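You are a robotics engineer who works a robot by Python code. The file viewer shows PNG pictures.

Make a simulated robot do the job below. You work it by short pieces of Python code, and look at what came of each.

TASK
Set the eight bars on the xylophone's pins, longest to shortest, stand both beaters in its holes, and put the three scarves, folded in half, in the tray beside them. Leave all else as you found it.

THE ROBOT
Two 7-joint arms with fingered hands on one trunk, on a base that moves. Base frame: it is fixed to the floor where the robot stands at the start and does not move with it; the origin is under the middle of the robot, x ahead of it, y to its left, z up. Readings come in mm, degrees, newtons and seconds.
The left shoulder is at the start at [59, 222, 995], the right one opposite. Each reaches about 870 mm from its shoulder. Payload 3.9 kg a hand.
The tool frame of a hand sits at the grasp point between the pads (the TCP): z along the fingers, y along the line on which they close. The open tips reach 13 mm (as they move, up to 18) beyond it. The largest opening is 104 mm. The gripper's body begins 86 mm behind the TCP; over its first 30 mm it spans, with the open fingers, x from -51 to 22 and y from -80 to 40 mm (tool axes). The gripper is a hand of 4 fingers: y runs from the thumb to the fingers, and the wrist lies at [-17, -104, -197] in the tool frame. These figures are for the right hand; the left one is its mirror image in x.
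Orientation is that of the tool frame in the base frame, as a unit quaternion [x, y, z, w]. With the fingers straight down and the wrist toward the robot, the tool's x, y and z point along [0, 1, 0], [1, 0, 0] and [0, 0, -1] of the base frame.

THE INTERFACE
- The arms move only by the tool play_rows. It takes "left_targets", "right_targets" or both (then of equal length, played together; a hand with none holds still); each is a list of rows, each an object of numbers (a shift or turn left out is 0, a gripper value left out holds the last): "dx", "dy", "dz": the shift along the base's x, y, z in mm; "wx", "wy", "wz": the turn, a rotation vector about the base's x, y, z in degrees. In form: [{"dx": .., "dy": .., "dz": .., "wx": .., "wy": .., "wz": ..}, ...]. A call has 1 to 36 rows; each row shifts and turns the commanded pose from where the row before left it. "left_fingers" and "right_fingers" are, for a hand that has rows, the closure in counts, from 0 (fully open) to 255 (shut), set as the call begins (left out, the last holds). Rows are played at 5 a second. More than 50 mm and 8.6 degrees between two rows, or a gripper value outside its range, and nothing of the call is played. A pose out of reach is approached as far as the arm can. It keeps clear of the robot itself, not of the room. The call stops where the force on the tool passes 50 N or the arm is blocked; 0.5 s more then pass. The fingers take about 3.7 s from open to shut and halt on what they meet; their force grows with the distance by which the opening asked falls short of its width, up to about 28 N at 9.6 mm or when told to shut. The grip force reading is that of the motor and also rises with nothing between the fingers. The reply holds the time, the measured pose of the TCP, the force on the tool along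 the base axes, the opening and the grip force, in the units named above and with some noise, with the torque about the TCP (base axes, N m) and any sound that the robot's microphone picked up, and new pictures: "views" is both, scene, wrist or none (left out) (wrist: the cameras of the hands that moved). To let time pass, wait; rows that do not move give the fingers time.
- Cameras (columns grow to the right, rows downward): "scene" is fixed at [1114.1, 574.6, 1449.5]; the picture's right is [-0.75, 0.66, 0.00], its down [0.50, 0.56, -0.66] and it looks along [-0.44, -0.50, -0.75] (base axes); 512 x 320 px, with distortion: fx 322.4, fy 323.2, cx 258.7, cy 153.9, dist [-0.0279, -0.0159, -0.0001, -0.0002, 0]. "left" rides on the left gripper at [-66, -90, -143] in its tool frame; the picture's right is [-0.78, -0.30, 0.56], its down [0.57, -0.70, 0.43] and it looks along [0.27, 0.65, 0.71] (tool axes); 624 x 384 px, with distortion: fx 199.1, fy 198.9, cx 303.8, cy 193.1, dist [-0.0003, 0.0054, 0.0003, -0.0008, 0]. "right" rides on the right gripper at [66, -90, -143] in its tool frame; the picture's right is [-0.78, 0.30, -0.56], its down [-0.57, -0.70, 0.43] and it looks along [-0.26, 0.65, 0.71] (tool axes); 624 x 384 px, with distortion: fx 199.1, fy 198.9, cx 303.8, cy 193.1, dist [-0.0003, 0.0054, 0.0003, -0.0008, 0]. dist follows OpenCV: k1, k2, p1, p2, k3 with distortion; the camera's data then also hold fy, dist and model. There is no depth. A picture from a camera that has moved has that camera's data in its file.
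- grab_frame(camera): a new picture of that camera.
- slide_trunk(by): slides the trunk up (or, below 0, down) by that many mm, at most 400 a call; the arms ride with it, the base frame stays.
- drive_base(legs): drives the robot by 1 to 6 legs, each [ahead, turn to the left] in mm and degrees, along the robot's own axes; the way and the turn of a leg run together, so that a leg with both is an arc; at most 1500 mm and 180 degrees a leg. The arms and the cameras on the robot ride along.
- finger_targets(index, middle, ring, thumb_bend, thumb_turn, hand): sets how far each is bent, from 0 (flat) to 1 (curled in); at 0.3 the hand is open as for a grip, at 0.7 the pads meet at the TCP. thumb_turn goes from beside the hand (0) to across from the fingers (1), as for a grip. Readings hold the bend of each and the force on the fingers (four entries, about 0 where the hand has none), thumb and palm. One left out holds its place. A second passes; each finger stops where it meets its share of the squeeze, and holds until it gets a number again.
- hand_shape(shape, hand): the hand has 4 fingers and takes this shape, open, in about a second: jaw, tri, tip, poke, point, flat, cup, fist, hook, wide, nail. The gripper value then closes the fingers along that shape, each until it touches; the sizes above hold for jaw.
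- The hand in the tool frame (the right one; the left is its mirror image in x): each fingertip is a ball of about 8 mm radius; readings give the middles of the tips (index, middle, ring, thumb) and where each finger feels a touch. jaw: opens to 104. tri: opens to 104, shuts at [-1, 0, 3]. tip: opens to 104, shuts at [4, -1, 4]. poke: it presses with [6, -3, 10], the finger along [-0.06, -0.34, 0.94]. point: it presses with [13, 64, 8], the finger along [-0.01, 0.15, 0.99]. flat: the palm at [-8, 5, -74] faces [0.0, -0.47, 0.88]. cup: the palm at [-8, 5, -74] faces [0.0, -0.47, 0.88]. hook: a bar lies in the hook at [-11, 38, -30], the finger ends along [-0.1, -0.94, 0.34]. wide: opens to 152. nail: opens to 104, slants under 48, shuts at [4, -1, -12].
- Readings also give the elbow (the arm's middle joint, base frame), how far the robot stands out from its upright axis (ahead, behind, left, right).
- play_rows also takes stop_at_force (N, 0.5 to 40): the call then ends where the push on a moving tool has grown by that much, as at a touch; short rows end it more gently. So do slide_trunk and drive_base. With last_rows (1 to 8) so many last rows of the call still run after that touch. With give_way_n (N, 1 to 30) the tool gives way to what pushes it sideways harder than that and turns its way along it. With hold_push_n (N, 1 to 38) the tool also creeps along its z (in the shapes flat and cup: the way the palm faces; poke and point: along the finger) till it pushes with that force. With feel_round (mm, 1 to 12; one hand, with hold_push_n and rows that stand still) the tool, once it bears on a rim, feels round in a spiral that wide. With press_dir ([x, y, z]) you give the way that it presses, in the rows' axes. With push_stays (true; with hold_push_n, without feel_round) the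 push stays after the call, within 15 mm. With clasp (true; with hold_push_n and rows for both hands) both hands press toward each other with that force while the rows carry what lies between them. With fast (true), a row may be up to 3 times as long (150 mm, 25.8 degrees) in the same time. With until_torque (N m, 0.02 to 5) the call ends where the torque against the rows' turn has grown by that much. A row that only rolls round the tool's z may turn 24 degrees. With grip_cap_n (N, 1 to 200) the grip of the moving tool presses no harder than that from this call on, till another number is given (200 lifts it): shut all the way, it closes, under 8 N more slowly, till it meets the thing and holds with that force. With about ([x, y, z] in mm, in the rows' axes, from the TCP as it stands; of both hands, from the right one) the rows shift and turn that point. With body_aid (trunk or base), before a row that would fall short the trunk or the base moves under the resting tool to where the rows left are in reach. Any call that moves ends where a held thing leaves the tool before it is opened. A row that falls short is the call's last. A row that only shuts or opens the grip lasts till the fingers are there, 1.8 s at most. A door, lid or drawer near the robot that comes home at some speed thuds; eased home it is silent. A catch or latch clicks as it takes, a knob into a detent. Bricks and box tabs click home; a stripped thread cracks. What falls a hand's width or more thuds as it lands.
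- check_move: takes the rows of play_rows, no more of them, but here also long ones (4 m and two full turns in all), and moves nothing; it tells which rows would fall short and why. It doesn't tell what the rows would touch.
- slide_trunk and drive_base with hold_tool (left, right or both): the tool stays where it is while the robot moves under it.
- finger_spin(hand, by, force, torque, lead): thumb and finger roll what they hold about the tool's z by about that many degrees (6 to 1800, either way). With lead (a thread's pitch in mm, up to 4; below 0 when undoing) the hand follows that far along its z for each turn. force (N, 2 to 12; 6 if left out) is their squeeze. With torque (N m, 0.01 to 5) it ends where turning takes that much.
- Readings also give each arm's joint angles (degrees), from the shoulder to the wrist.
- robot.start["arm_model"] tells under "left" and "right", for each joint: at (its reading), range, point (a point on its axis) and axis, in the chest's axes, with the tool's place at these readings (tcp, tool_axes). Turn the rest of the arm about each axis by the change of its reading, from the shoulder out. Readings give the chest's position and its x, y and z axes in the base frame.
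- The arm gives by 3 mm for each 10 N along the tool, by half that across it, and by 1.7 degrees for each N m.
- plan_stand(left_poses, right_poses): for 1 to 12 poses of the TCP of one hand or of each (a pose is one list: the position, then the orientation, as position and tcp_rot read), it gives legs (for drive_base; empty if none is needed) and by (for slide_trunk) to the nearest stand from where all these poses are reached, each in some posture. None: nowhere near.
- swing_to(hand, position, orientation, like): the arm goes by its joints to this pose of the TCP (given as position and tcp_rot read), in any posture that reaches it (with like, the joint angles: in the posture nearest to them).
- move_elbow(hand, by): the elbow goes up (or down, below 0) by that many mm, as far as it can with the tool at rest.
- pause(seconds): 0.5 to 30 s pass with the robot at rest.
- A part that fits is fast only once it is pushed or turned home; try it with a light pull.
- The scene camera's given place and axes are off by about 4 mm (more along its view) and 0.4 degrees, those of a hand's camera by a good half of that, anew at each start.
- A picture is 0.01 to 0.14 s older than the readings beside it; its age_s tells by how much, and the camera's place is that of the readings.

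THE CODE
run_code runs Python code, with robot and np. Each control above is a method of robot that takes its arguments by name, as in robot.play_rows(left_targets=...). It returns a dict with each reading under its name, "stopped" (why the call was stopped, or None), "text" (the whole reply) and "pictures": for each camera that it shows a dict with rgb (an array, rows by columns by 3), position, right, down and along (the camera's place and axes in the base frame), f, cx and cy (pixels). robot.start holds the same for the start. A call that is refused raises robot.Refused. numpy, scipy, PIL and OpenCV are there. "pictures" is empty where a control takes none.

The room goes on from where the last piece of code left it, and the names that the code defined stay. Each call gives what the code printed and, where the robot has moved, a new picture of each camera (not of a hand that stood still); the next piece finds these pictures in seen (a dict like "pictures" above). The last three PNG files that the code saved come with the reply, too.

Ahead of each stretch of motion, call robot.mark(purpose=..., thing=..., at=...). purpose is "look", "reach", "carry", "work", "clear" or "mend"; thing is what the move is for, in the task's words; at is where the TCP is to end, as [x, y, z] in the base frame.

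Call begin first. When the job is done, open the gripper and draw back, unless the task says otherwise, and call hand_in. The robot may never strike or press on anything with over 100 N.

Request:
begin()

```text
The code runs in /workdir/runs/start0.
t: 0.0
left_position: [454.4, 292.0, 972.8]
left_tcp_rot: [0.707, 0.707, 0.001, -0.001]
left_ft_force: [0.0, 0.0, 0.0]
left_torque: [0.0, 0.0, 0.0]
left_width: 103.8
left_grasp_force: 0.0
left_shape: jaw
left_bend: [0.3, 0.3, 0.3, 0.3, 0.98]
left_finger forces: [0.0, 0.1, 0.1, 0.1, 0.1, 0.0]
left_fingertips: [[-12.8, 58.8, 3.0], [11.3, 59.9, 3.9], [35.1, 60.2, -0.2], [0.6, -60.1, 1.3]]
left_joint angles: [-33.3, 102.1, 60.4, 135.8, 91.2, -74.5, 50.2]
left_elbow: [70.9, 502.0, 1073.1]
right_position: [571.3, -195.5, 960.3]
right_tcp_rot: [0.703, 0.711, -0.001, -0.002]
right_ft_force: [0.0, 0.0, 0.0]
right_torque: [0.0, 0.0, 0.0]
right_width: 103.7
right_grasp_force: 0.0
right_shape: jaw
right_bend: [0.3, 0.3, 0.3, 0.3, 0.98]
right_finger forces: [0.0, 0.0, 0.0, 0.0, 0.0, 0.0]
right_fingertips: [[12.0, 58.6, 3.2], [-11.0, 59.4, 4.8], [-34.9, 59.2, 0.1], [0.2, -60.0, 1.2]]
right_joint angles: [55.5, 63.2, -26.2, 120.9, 62.5, -98.4, 54.2]
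right_elbow: [274.9, -439.0, 965.8]
trunk travel left (down, up): [-444.0, 496.0]
robot x, y, heading: [-3.2, 0.1, -0.2]
stands out: [650.0, 240.0, 580.0, 520.0]
chest position: [0.1, -0.0, 991.7]
chest axes: [[1.0, 0.0, -0.0001], [0.0, 1.0, 0.0], [0.0001, 0.0, 1.0]]
at 0 s; pictures: scene, right, left
```

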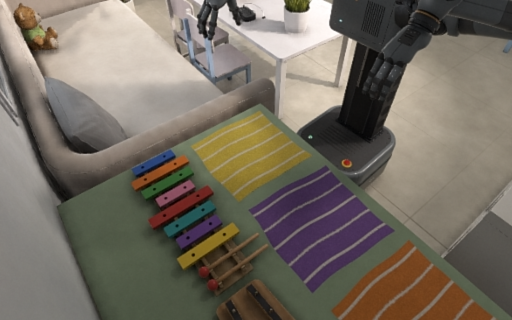

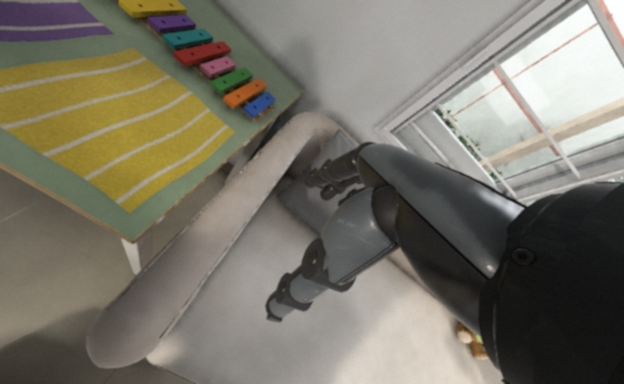

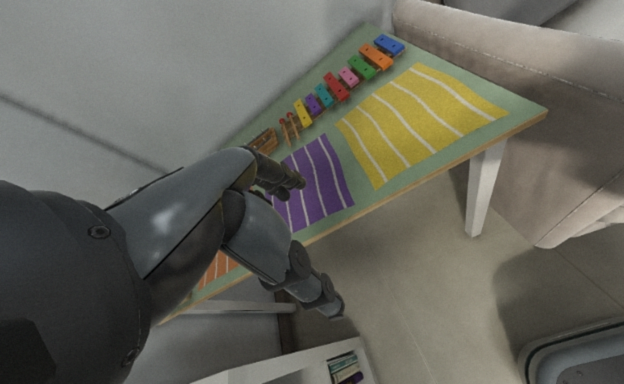

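```python
import json, os
from PIL import Image
print(robot.start.keys())
print(robot.start['text'] if 'text' in robot.start else '')
for k,p in robot.start['pictures'].items():
    print(k,{a:(b if a!='rgb' else b.shape) for a,b in p.items()})
print(robot.start['arm_model'])
print([m for m in dir(robot) if not m.startswith('_')])
def save(name,rgb,s=3,box=None):
    im=Image.fromarray(np.asarray(rgb).astype(np.uint8))
    if box: im=im.crop(box)
    im=im.resize((int(im.width*s),int(im.height*s)),Image.BICUBIC); im.save(name)
P=robot.start['pictures']
save('a.png',P['scene']['rgb'],3)
save('b.png',P['left']['rgb'],2.5)
save('c.png',P['right']['rgb'],2.5)
print(os.getcwd(),os.listdir('.'))
```

```text
dict_keys(['stopped', 'text', 't', 'left_position', 'left_tcp_rot', 'left_ft_force', 'left_torque', 'left_width', 'left_grasp_force', 'left_shape', 'left_bend', 'left_finger forces', 'left_fingertips', 'left_joint angles', 'left_elbow', 'right_position', 'right_tcp_rot', 'right_ft_force', 'right_torque', 'right_width', 'right_grasp_force', 'right_shape', 'right_bend', 'right_finger forces', 'right_fingertips', 'right_joint angles', 'right_elbow', 'trunk travel left (down, up)', 'robot x, y, heading', 'stands out', 'chest position', 'chest axes', 'pictures', 'arm_model'])
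t: 0.0
left_position: [454.4, 292.0, 972.8]
left_tcp_rot: [0.707, 0.707, 0.001, -0.001]
left_ft_force: [0.0, 0.0, 0.0]
left_torque: [0.0, 0.0, 0.0]
left_width: 103.8
left_grasp_force: 0.0
left_shape: jaw
left_bend: [0.3, 0.3, 0.3, 0.3, 0.98]
left_finger forces: [0.0, 0.1, 0.1, 0.1, 0.1, 0.0]
left_fingertips: [[-12.8, 58.8, 3.0], [11.3, 59.9, 3.9], [35.1, 60.2, -0.2], [0.6, -60.1, 1.3]]
left_joint angles: [-33.3, 102.1, 60.4, 135.8, 91.2, -74.5, 50.2]
left_elbow: [70.9, 502.0, 1073.1]
right_position: [571.3, -195.5, 960.3]
right_tcp_rot: [0.703, 0.711, -0.001, -0.002]
right_ft_force: [0.0, 0.0, 0.0]
right_torque: [0.0, 0.0, 0.0]
right_width: 103.7
right_grasp_force: 0.0
right_shape: jaw
right_bend: [0.3, 0.3, 0.3, 0.3, 0.98]
right_finger forces: [0.0, 0.0, 0.0, 0.0, 0.0, 0.0]
right_fingertips: [[12.0, 58.6, 3.2], [-11.0, 59.4, 4.8], [-34.9, 59.2, 0.1], [0.2, -60.0, 1.2]]
right_joint angles: [55.5, 63.2, -26.2, 120.9, 62.5, -98.4, 54.2]
right_elbow: [274.9, -439.0, 965.8]
trunk travel left (down, up): [-444.0, 496.0]
robot x, y, heading: [-3.2, 0.1, -0.2]
stands out: [650.0, 240.0, 580.0, 520.0]
chest position: [0.1, -0.0, 991.7]
chest axes: [[1.0, 0.0, -0.0001], [0.0, 1.0, 0.0], [0.0001, 0.0, 1.0]]
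scene {'position': array([1114.1,  574.6, 1449.5]), 'right': array([-0.7492,  0.6623,  0.    ]), 'down': array([ 0.4962,  0.5614, -0.6623]), 'along': array([-0.4386, -0.4962, -0.7492]), 'f': 322.4, 'cx': 258.7, 'cy': 153.9, 'fy': 323.2, 'dist': array([-0.0279, -0.0159, -0.0001, -0.0002,  0.    ]), 'model': 'radial', 'age_s': 0.057, 'rgb': (320, 512, 3)}
right {'position': array([ 480.6, -130.9, 1103.4]), 'right': array([ 0.3051, -0.774 ,  0.5549]), 'down': array([-0.6962, -0.5789, -0.4246]), 'along': array([ 0.6499, -0.2567, -0.7154]), 'f': 199.1, 'cx': 303.8, 'cy': 193.1, 'fy': 198.9, 'dist': array([-0.0003,  0.0054,  0.0003, -0.0008,  0.    ]), 'model': 'radial', 'age_s': 0.038, 'rgb': (384, 624, 3)}
left {'position': array([ 364.5,  224.9, 1116.3]), 'right': array([-0.2941, -0.7755, -0.5586]), 'down': array([-0.7008,  0.5724, -0.4257]), 'along': array([ 0.6499,  0.2663, -0.7119]), 'f': 199.1, 'cx': 303.8, 'cy': 193.1, 'fy': 198.9, 'dist': array([-0.0003,  0.0054,  0.0003, -0.0008,  0.    ]), 'model': 'radial', 'age_s': 0.047, 'rgb': (384, 624, 3)}
{'left': {'at': [-33.32, 102.07, 60.37, 135.8, 91.18, -74.46, 50.16], 'range': [[-66.0, 170.0], [-23.0, 147.0], [-147.0, 147.0], [2.0, 144.0], [-164.0, 164.0], [-115.0, 115.0], [-172.0, 172.0]], 'point': [[69.9, 153.5, 0.1], [58.6, 222.0, 3.3], [54.3, 306.5, 22.7], [70.9, 501.8, 81.4], [160.2, 440.1, 112.9], [349.6, 308.1, 177.8], [382.8, 308.2, 133.9]], 'axis': [[0.0, -0.9553, -0.2956], [0.8357, 0.1623, -0.5246], [0.049, -0.9735, -0.2232], [0.4561, 0.2206, -0.8622], [-0.6547, 0.7394, -0.1571], [-0.6121, -0.6405, -0.4638], [-0.6027, -0.0018, 0.798]], 'slides': [False, False, False, False, False, False, False], 'tcp': [454.3, 291.7, -18.6], 'tool_axes': [[-0.0009, 1.0, 0.0016], [1.0, 0.0009, 0.0011], [0.0011, 0.0016, -1.0]]},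 'right': {'at': [55.48, 63.2, -26.17, 120.87, 62.46, -98.37, 54.23], 'range': [[-66.0, 170.0], [-23.0, 147.0], [-147.0, 147.0], [2.0, 144.0], [-164.0, 164.0], [-115.0, 115.0], [-172.0, 172.0]], 'point': [[69.9, -153.6, 0.1], [86.8, -220.5, 8.6], [136.4, -290.2, -5.6], [275.2, -439.2, -25.5], [341.7, -364.9, 27.9], [467.2, -213.9, 165.6], [500.1, -213.4, 121.5]], 'axis': [[0.0, -0.9554, 0.2955], [-0.5667, -0.2434, -0.7872], [0.5723, -0.8036, -0.1634], [-0.2821, -0.3801, 0.8809], [0.3673, 0.8054, 0.4651], [0.6554, -0.579, 0.485], [0.5994, 0.0081, -0.8004]], 'slides': [False, False, False, False, False, False, False], 'tcp': [570.8, -195.5, -31.3], 'tool_axes': [[-0.0103, 0.9999, 0.0025], [0.9999, 0.0103, -0.0029], [-0.003, 0.0024, -1.0]]}}
['Refused', 'start']
/workdir/runs/start0 ['now.json', '.link', '.new', 'a.png', '.mark', 'c.png', '.shown', 'printed.txt', 'pics', 'b.png']
at 0 s; pictures: a.png, b.png, c.png
```

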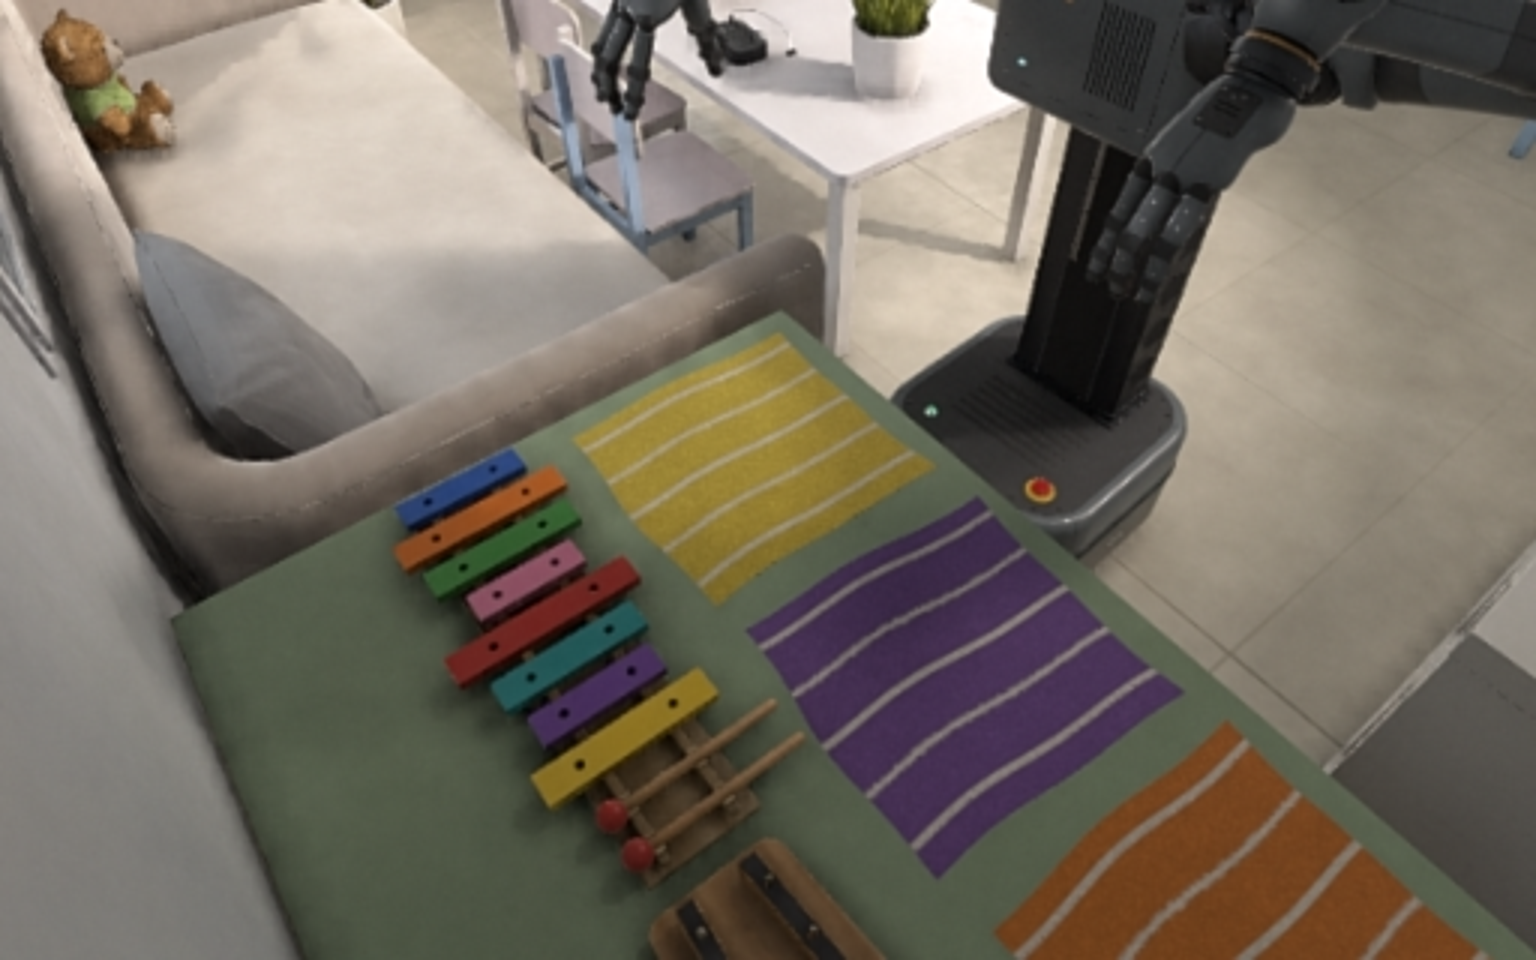

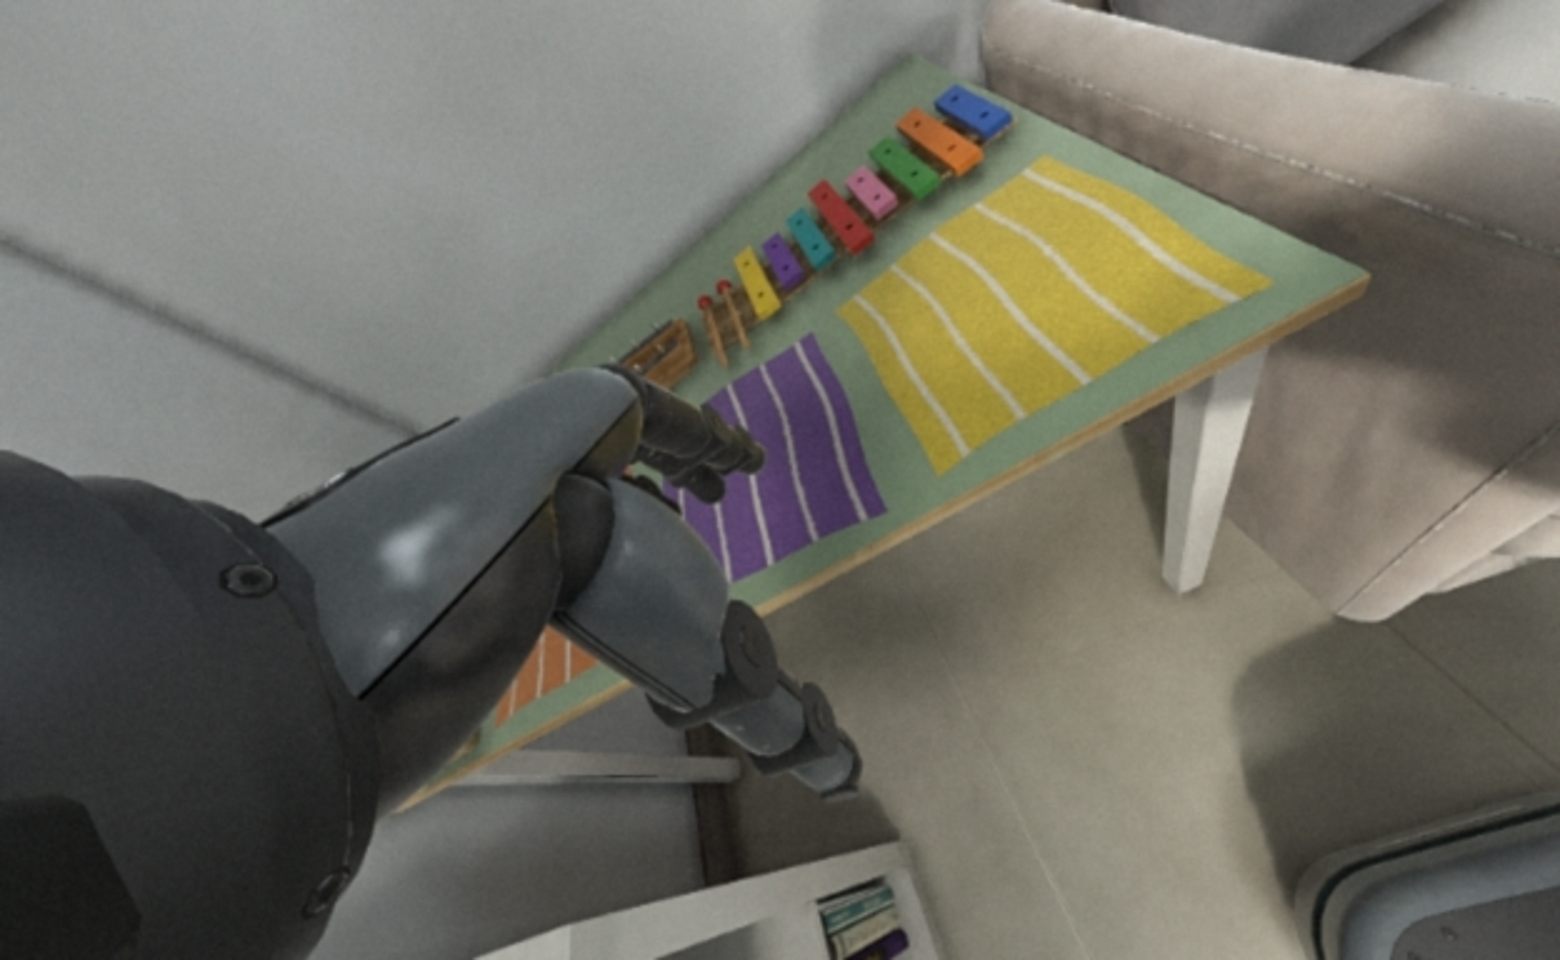

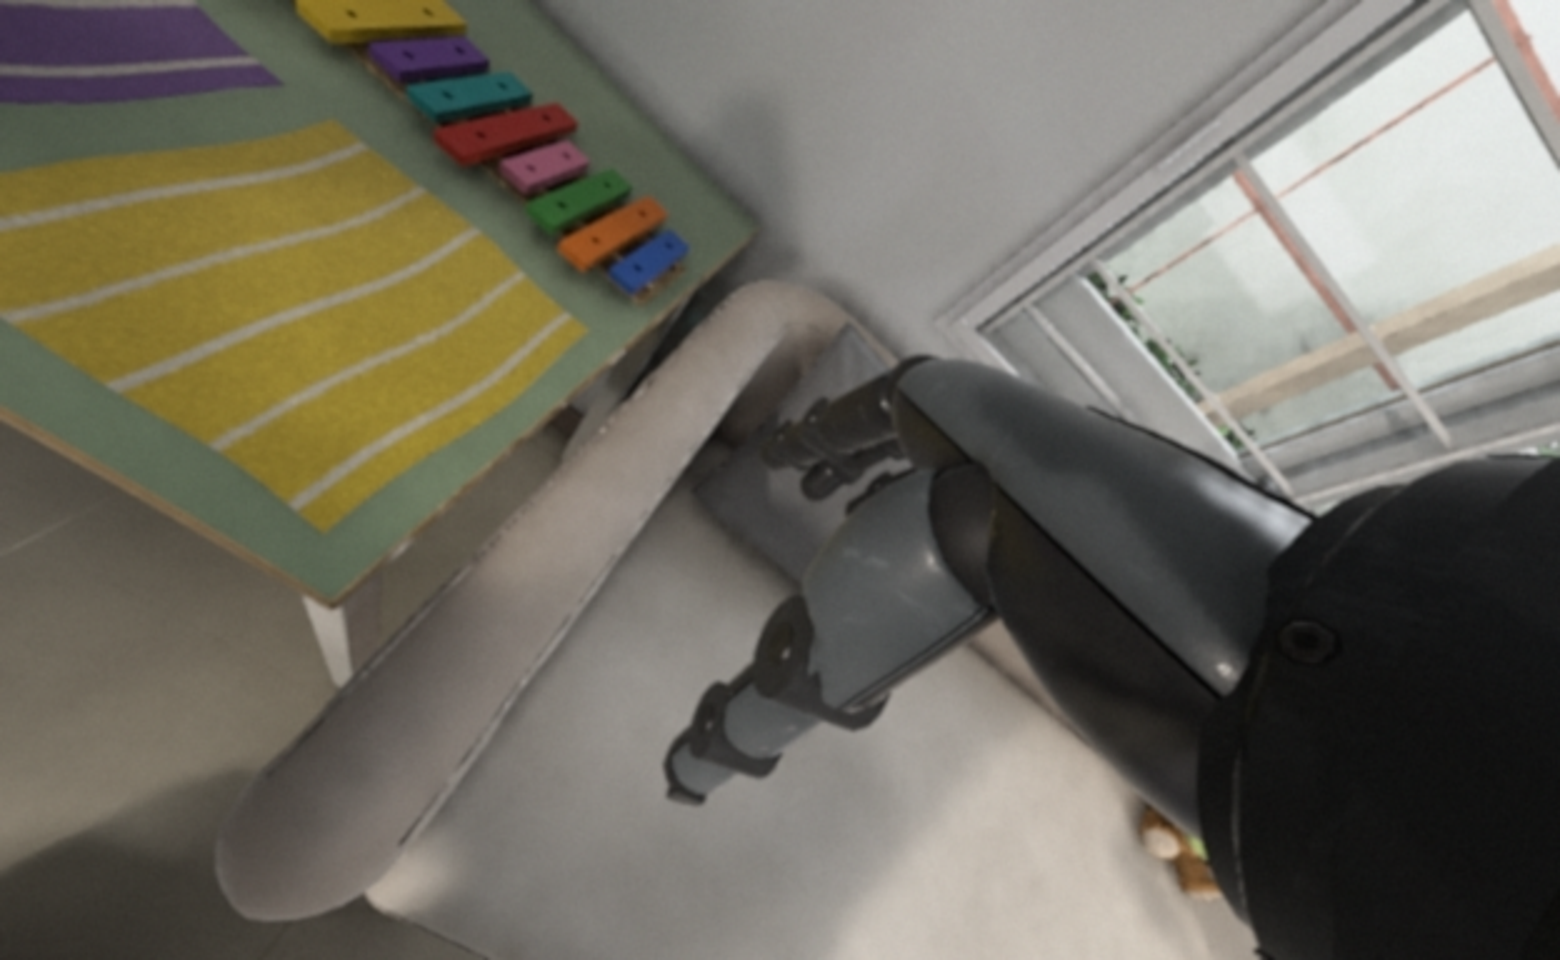

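```python
import time, cv2
from scipy.spatial.transform import Rotation as R
from scipy.optimize import least_squares
np.set_printoptions(precision=2,suppress=True,linewidth=160)
def Kmat(p): return np.array([[p['f'],0,p['cx']],[0,p['fy'],p['cy']],[0,0,1.]])
def Rcam(p):
    M=np.array([p['right'],p['down'],p['along']],float)
    U,_,Vt=np.linalg.svd(M); return U@Vt
def ray(p,uv):
    n=cv2.undistortPoints(np.array(uv,float).reshape(-1,1,2),Kmat(p),np.array(p['dist'],float)).reshape(-1,2)
    d=np.c_[n,np.ones(len(n))]@Rcam(p); d/=np.linalg.norm(d,axis=1)[:,None]
    return d if np.ndim(uv)>1 else d[0]
def onz(p,uv,z):
    d=ray(p,uv); o=np.array(p['position'],float)
    if d.ndim==1: return o+d*(z-o[2])/d[2]
    return o+d*((z-o[2])/d[:,2])[:,None]
def proj(p,X):
    X=np.array(X,float); one=X.ndim==1
    Xc=(X.reshape(-1,3)-p['position'])@Rcam(p).T
    uv,_=cv2.projectPoints(Xc.reshape(-1,1,3),np.zeros(3),np.zeros(3),Kmat(p),np.array(p['dist'],float))
    uv=uv.reshape(-1,2); return uv[0] if one else uv
def tri(obs):
    A=np.zeros((3,3));b=np.zeros(3)
    for p,uv in obs:
        d=ray(p,uv);M=np.eye(3)-np.outer(d,d);A+=M;b+=M@p['position']
    X=np.linalg.solve(A,b)
    return X,[round(float(np.linalg.norm(proj(p,X)-uv)),2) for p,uv in obs]
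def grab(cam,n=8):
    acc=None
    for i in range(n):
        r=robot.grab_frame(camera=cam); p=r['pictures'][cam]
        acc=p['rgb'].astype(float) if acc is None else acc+p['rgb']
    q=dict(p); q['rgb']=acc/n; return q
t0=time.time()
S0=grab('scene');L0=grab('left');R0=grab('right')
print(time.time()-t0)
r=robot.grab_frame(camera='scene'); print(r.keys(), r['text'])
def u(x,y,s): return ((x+.5)/s-.5,(y+.5)/s-.5)
pts={'tablecorner near right':[(S0,u(780,311,3)),(L0,u(1368,272,2.5)),(R0,u(333,600,2.5))],
'far right':[(S0,u(172,620,3)),(L0,u(912,55,2.5)),(R0,u(757,230,2.5))],
'yel c1':[(S0,u(783,333,3)),(L0,u(1273,284,2.5)),(R0,u(326,532,2.5))],
'yel c2':[(S0,u(572,438,3)),(L0,u(1045,155,2.5)),(R0,u(586,330,2.5))],
'yel c3':[(S0,u(718,604,3)),(L0,u(837,310,2.5)),(R0,u(335,120,2.5))],
'yel c4':[(S0,u(936,466,3)),(L0,u(940,476,2.5))],
'pur':[(S0,u(747,631,3)),(L0,u(812,334,2.5)),(R0,u(284,84,2.5))],
'blue h1':[(S0,u(491,469,3)),(L0,u(984,115,2.5)),(R0,u(637,268,2.5))],
'blue h2':[(S0,u(428,502,3)),(L0,u(954,98,2.5)),(R0,u(669,245,2.5))],
'yel h1':[(S0,u(673,703,3)),(L0,u(760,295,2.5)),(R0,u(351,13,2.5))],
'yel h2':[(S0,u(580,765,3)),(L0,u(746,263,2.5)),(R0,u(428,12,2.5))],
'ball1':[(S0,u(611,815,3)),(L0,u(724,287,2.5))],
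'ball2':[(S0,u(638,854,3)),(L0,u(705,302,2.5))],
}
for k,v in pts.items(): print(k,*tri(v))
```

```text
5.697084903717041
dict_keys(['stopped', 'text', 'taken', 'pictures']) taken
tablecorner near right [546.25 -57.55 744.44] [1.09, 1.47, 2.79]
far right [1209.34 -105.04  740.81] [1.25, 1.99, 1.67]
yel c1 [572.53 -27.35 746.98] [0.31, 1.04, 0.39]
yel c2 [830.9  -46.77 746.65] [1.45, 1.04, 2.28]
yel c3 [845.83 197.28 747.89] [0.91, 0.96, 2.66]
yel c4 [590.38 215.04 747.02] [0.24, 0.34]
pur [843.78 234.44 746.41] [1.09, 0.67, 3.06]
blue h1 [919.35 -42.88 770.59] [1.42, 1.22, 2.08]
blue h2 [983.71 -46.67 772.17] [0.93, 1.34, 1.53]
yel h1 [937.31 258.28 772.14] [1.36, 0.78, 3.22]
yel h2 [1019.2   252.19  772.6 ] [1.4, 1.27, 3.02]
ball1 [1025.86  293.27  764.91] [0.56, 0.36]
ball2 [1028.05  328.1   765.74] [0.92, 0.56]
at 0 s; pictures: none, as the robot has not moved
```

```python
from PIL import ImageDraw
def ortho(p,z,xr,yr,res=1.0,grid=50,gain=1.0):
    # picture: up = +x, left = +y
    xs=np.arange(xr[1],xr[0],-res); ys=np.arange(yr[1],yr[0],-res)
    X,Y=np.meshgrid(xs,ys,indexing='ij')
    Pts=np.c_[X.ravel(),Y.ravel(),np.full(X.size,z)]
    Xc=(Pts-p['position'])@Rcam(p).T
    n=Xc[:,:2]/Xc[:,2:3]; r2=(n**2).sum(1); k1,k2,p1,p2,k3=p['dist']
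    f=1+k1*r2+k2*r2**2
    xd=n[:,0]*f+2*p1*n[:,0]*n[:,1]+p2*(r2+2*n[:,0]**2); yd=n[:,1]*f+p1*(r2+2*n[:,1]**2)+2*p2*n[:,0]*n[:,1]
    U=p['f']*xd+p['cx'];V=p['fy']*yd+p['cy']
    bad=(Xc[:,2]<=0)|(r2>(1.5 if p['f']>300 else 4)); U[bad]=-10
    im=cv2.remap(np.asarray(p['rgb'],np.float32),U.reshape(X.shape).astype(np.float32),V.reshape(X.shape).astype(np.float32),cv2.INTER_CUBIC)
    im=Image.fromarray(np.clip(im*gain,0,255).astype(np.uint8))
    if grid:
        d=ImageDraw.Draw(im,'RGBA')
        for x in np.arange(np.ceil(xr[0]/grid)*grid,xr[1],grid):
            v=(xr[1]-x)/res; d.line([(0,v),(im.width,v)],fill=(255,255,255,50)); d.text((2,v),str(int(x)),fill=(255,255,0,255))
        for y in np.arange(np.ceil(yr[0]/grid)*grid,yr[1],grid):
            v=(yr[1]-y)/res; d.line([(v,0),(v,im.height)],fill=(255,255,255,50)); d.text((v+2,2),str(int(y)),fill=(255,255,0,255))
    return im
ortho(S0,745,(480,1300),(-150,950),0.8,gain=1.3).save('a.png')
ortho(L0,745,(480,1300),(-150,1400),1.0,gain=1.3).save('b.png')
save('c.png',np.clip(S0['rgb']*1.5,0,255),8,(150,200,310,320))
```

```text
at 0 s; pictures: a.png, b.png, c.png
```

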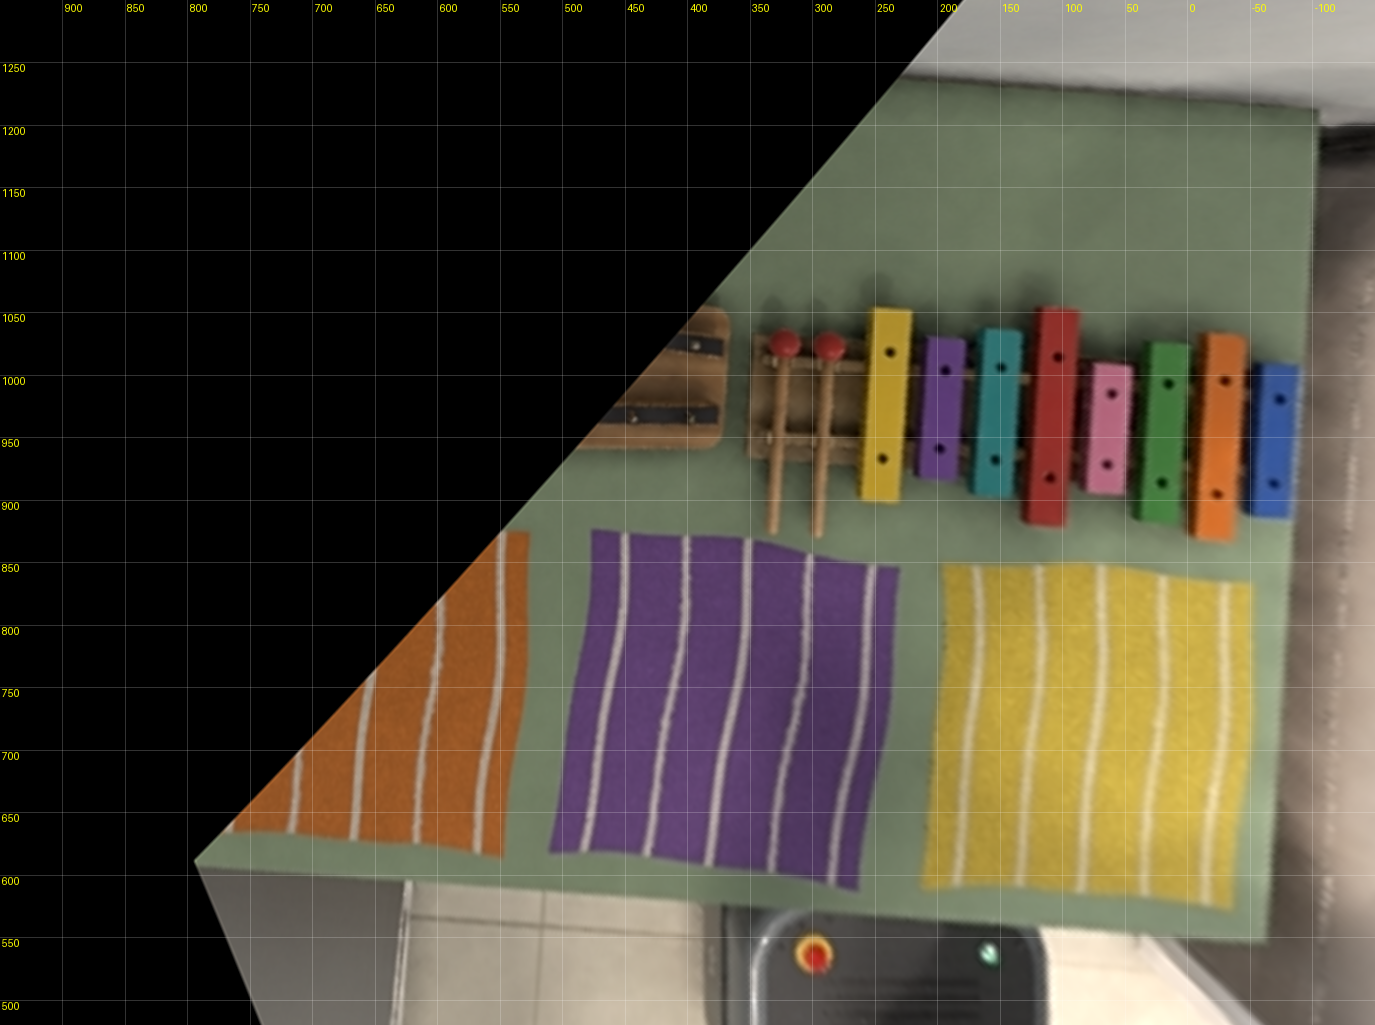

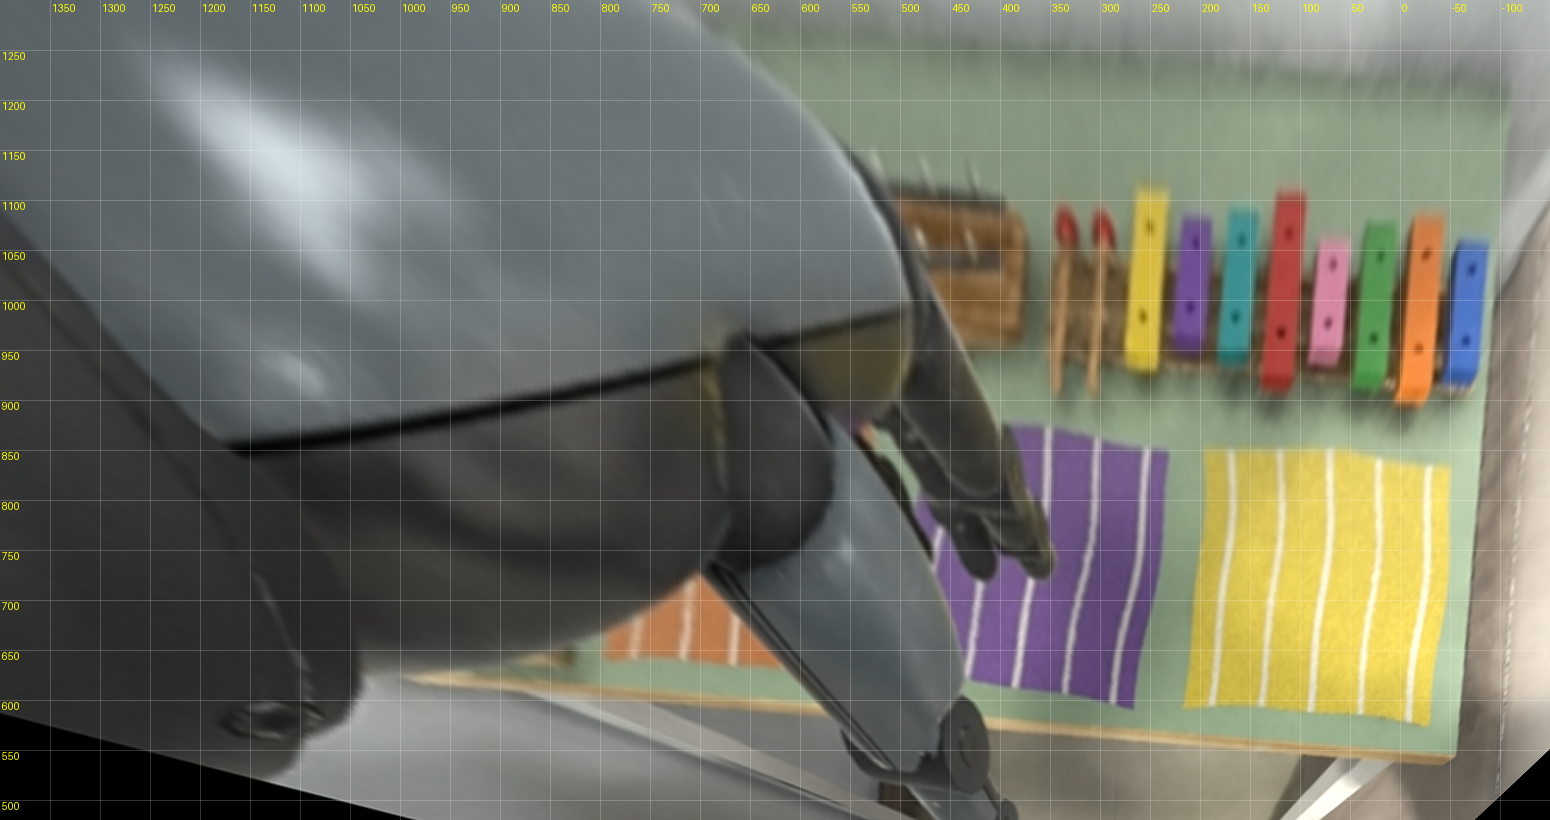

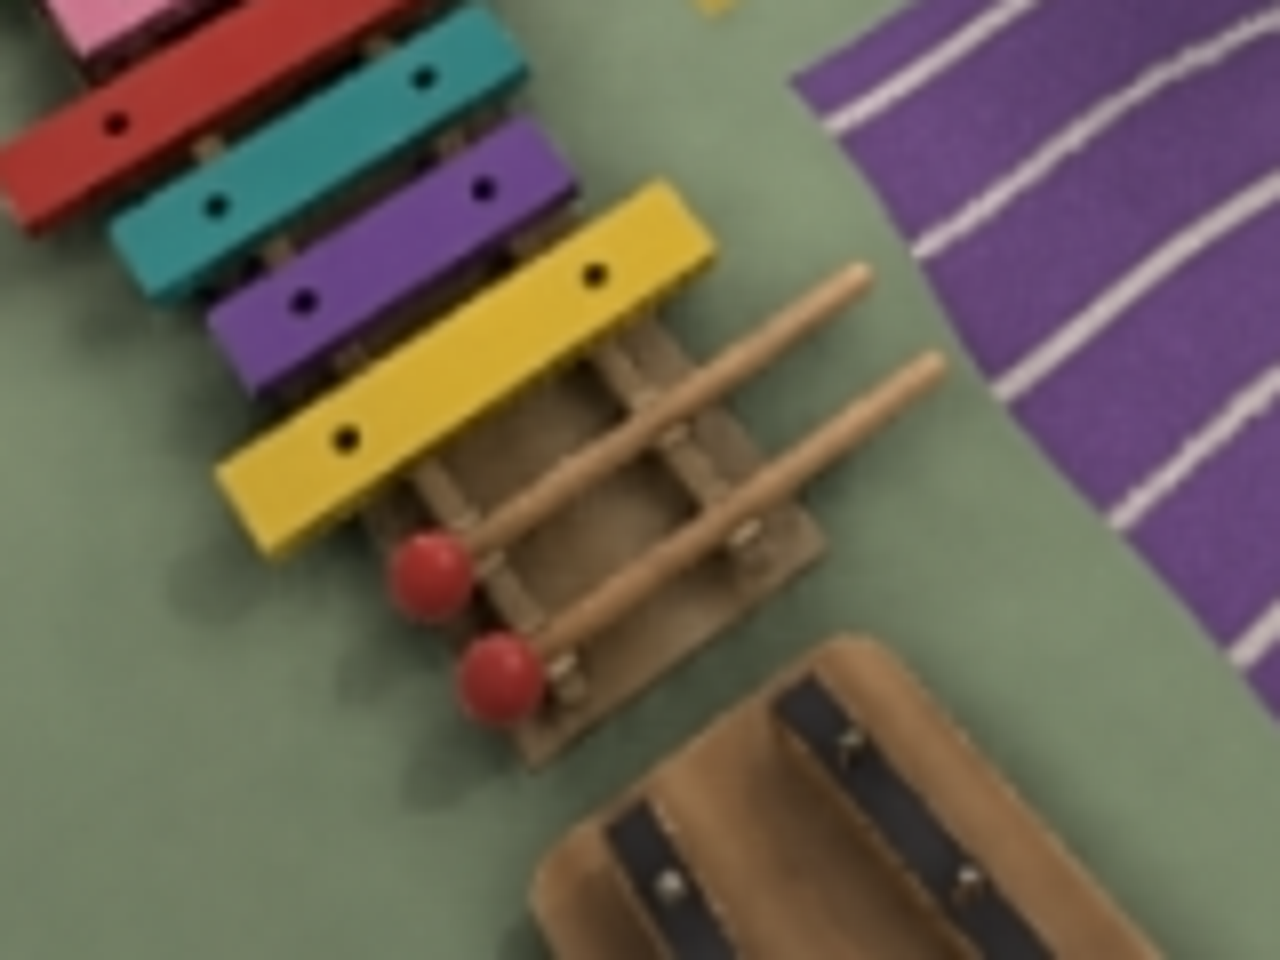

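```python
ortho(S0,0,(-900,900),(-1000,1000),2,grid=100,gain=1.2).save('a.png')
ortho(L0,0,(-400,1400),(-600,1600),2,grid=100,gain=1.5).save('b.png')
save('c.png',np.clip(L0['rgb']*1.5,0,255),5,(130,220,420,384))
```

```text
at 0 s; pictures: a.png, b.png, c.png
```

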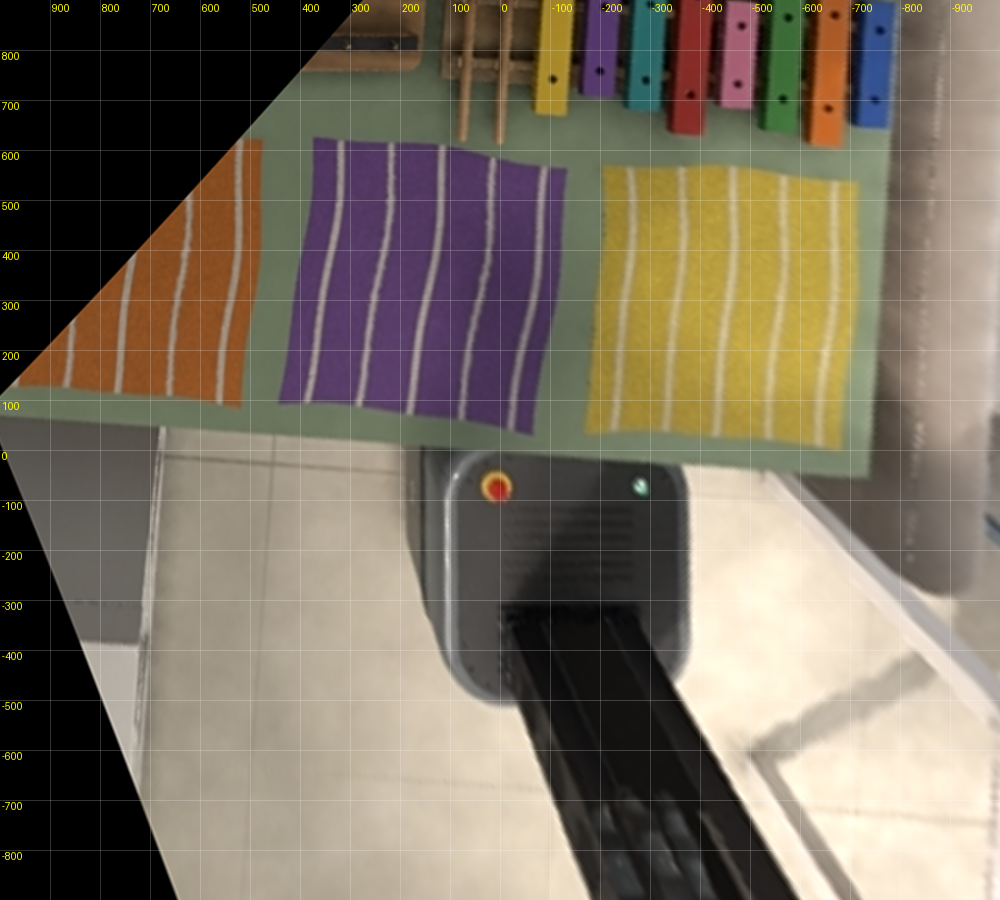

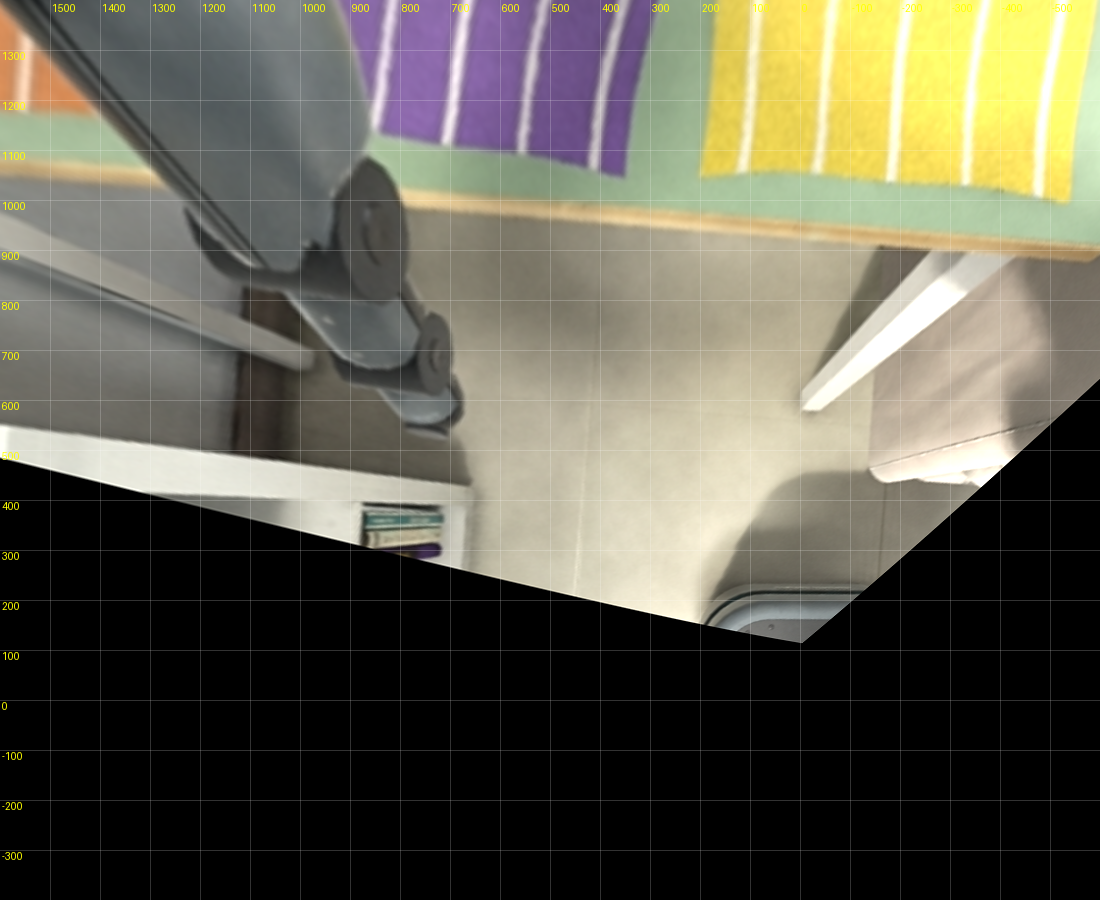

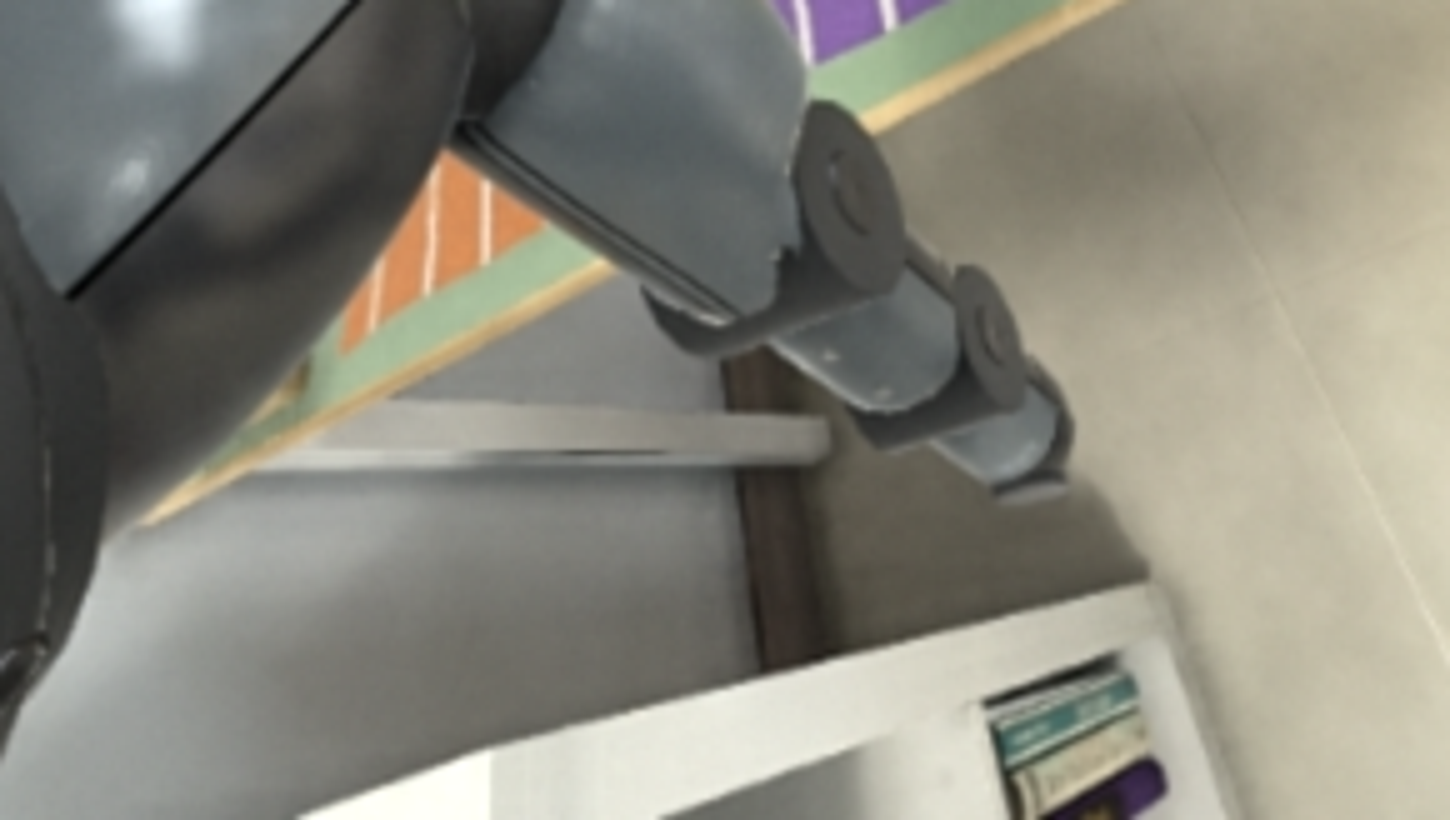

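```python
AM=robot.start['arm_model']
def fk(side,q,full=False):
    m=AM[side]; Rm=np.eye(3); t=np.zeros(3); pts=[];axs=[]
    for i in range(7):
        a=np.array(m['axis'][i]);a/=np.linalg.norm(a); p=np.array(m['point'][i])
        pts.append(Rm@p+t); axs.append(Rm@a)
        th=np.radians(q[i]-m['at'][i]); K=np.array([[0,-a[2],a[1]],[a[2],0,-a[0]],[-a[1],a[0],0]])
        Ri=np.eye(3)+np.sin(th)*K+(1-np.cos(th))*K@K
        t=t+Rm@(p-Ri@p); Rm=Rm@Ri
    T=Rm@np.array(m['tcp'])+t; Ax=Rm@np.array(m['tool_axes']).T
    return (T,Ax,np.array(pts),np.array(axs)) if full else (T,Ax)
def Rz(d): return R.from_euler('z',d,degrees=True).as_matrix()
def Ry(d): return R.from_euler('y',d,degrees=True).as_matrix()
def Rx(d): return R.from_euler('x',d,degrees=True).as_matrix()
DOWN=np.array([[0,1,0],[1,0,0],[0,0,-1.]]).T
def ik(side,pos,Rt,base,q0=None,margin=4):
    # base = (x,y,heading,chest z)
    Rb=Rz(base[2]); p=Rb.T@(np.array(pos,float)-[base[0],base[1],base[3]]); Rr=Rb.T@Rt
    rg=np.array(AM[side]['range']); lo=rg[:,0]+margin; hi=rg[:,1]-margin
    q0=np.clip(np.array(AM[side]['at'] if q0 is None else q0,float),lo+.1,hi-.1)
    def f(q):
        T,A=fk(side,q); return np.r_[T-p,200*R.from_matrix(A@Rr.T).as_rotvec(),0.005*(q-q0)]
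    s=least_squares(f,q0,bounds=(lo,hi),max_nfev=80)
    e=f(s.x); T,A,pts,_=fk(side,s.x,True)
    return s.x,np.linalg.norm(e[:6]),Rb@pts[3]+[base[0],base[1],base[3]]
# chest corners from the scene picture
for y in (-150,-120,-100): 
    d=ray(S0,u(995,80,3));o=S0['position'];print('chest corner',o+d*(y-o[1])/d[1])
for x in (60,90,120):
    for uv in (u(995,80,3),u(1150,160,3),u(1022,62,3)):
        d=ray(S0,uv);o=S0['position'];print(x,o+d*(x-o[0])/d[0])
print(tri([(S0,u(1465,632,3)),(L0,(130+490/5,220+752/5))]))
ortho(S0,771,(850,1080),(-90,480),0.35,gain=1.4,grid=0).save('a.png')
save('b.png',np.clip(S0['rgb']*1.8,0,255),5,(290,0,512,200))
```

```text
chest corner [  88.09 -150.    830.45]
chest corner [ 130.57 -120.    856.08]
chest corner [ 158.88 -100.    873.17]
60 [  60.   -169.84  813.51]
60 [ 60.    80.38 806.12]
60 [  60.   -132.32  852.84]
90 [  90.   -148.65  831.61]
90 [ 90.    94.45 824.43]
90 [  90.   -112.2   869.82]
120 [ 120.   -127.46  849.71]
120 [120.   108.51 842.74]
120 [120.   -92.08 886.8 ]
(array([418.74, 640.52, 774.67]), [0.21, 0.32])
at 0 s; pictures: a.png, b.png
```

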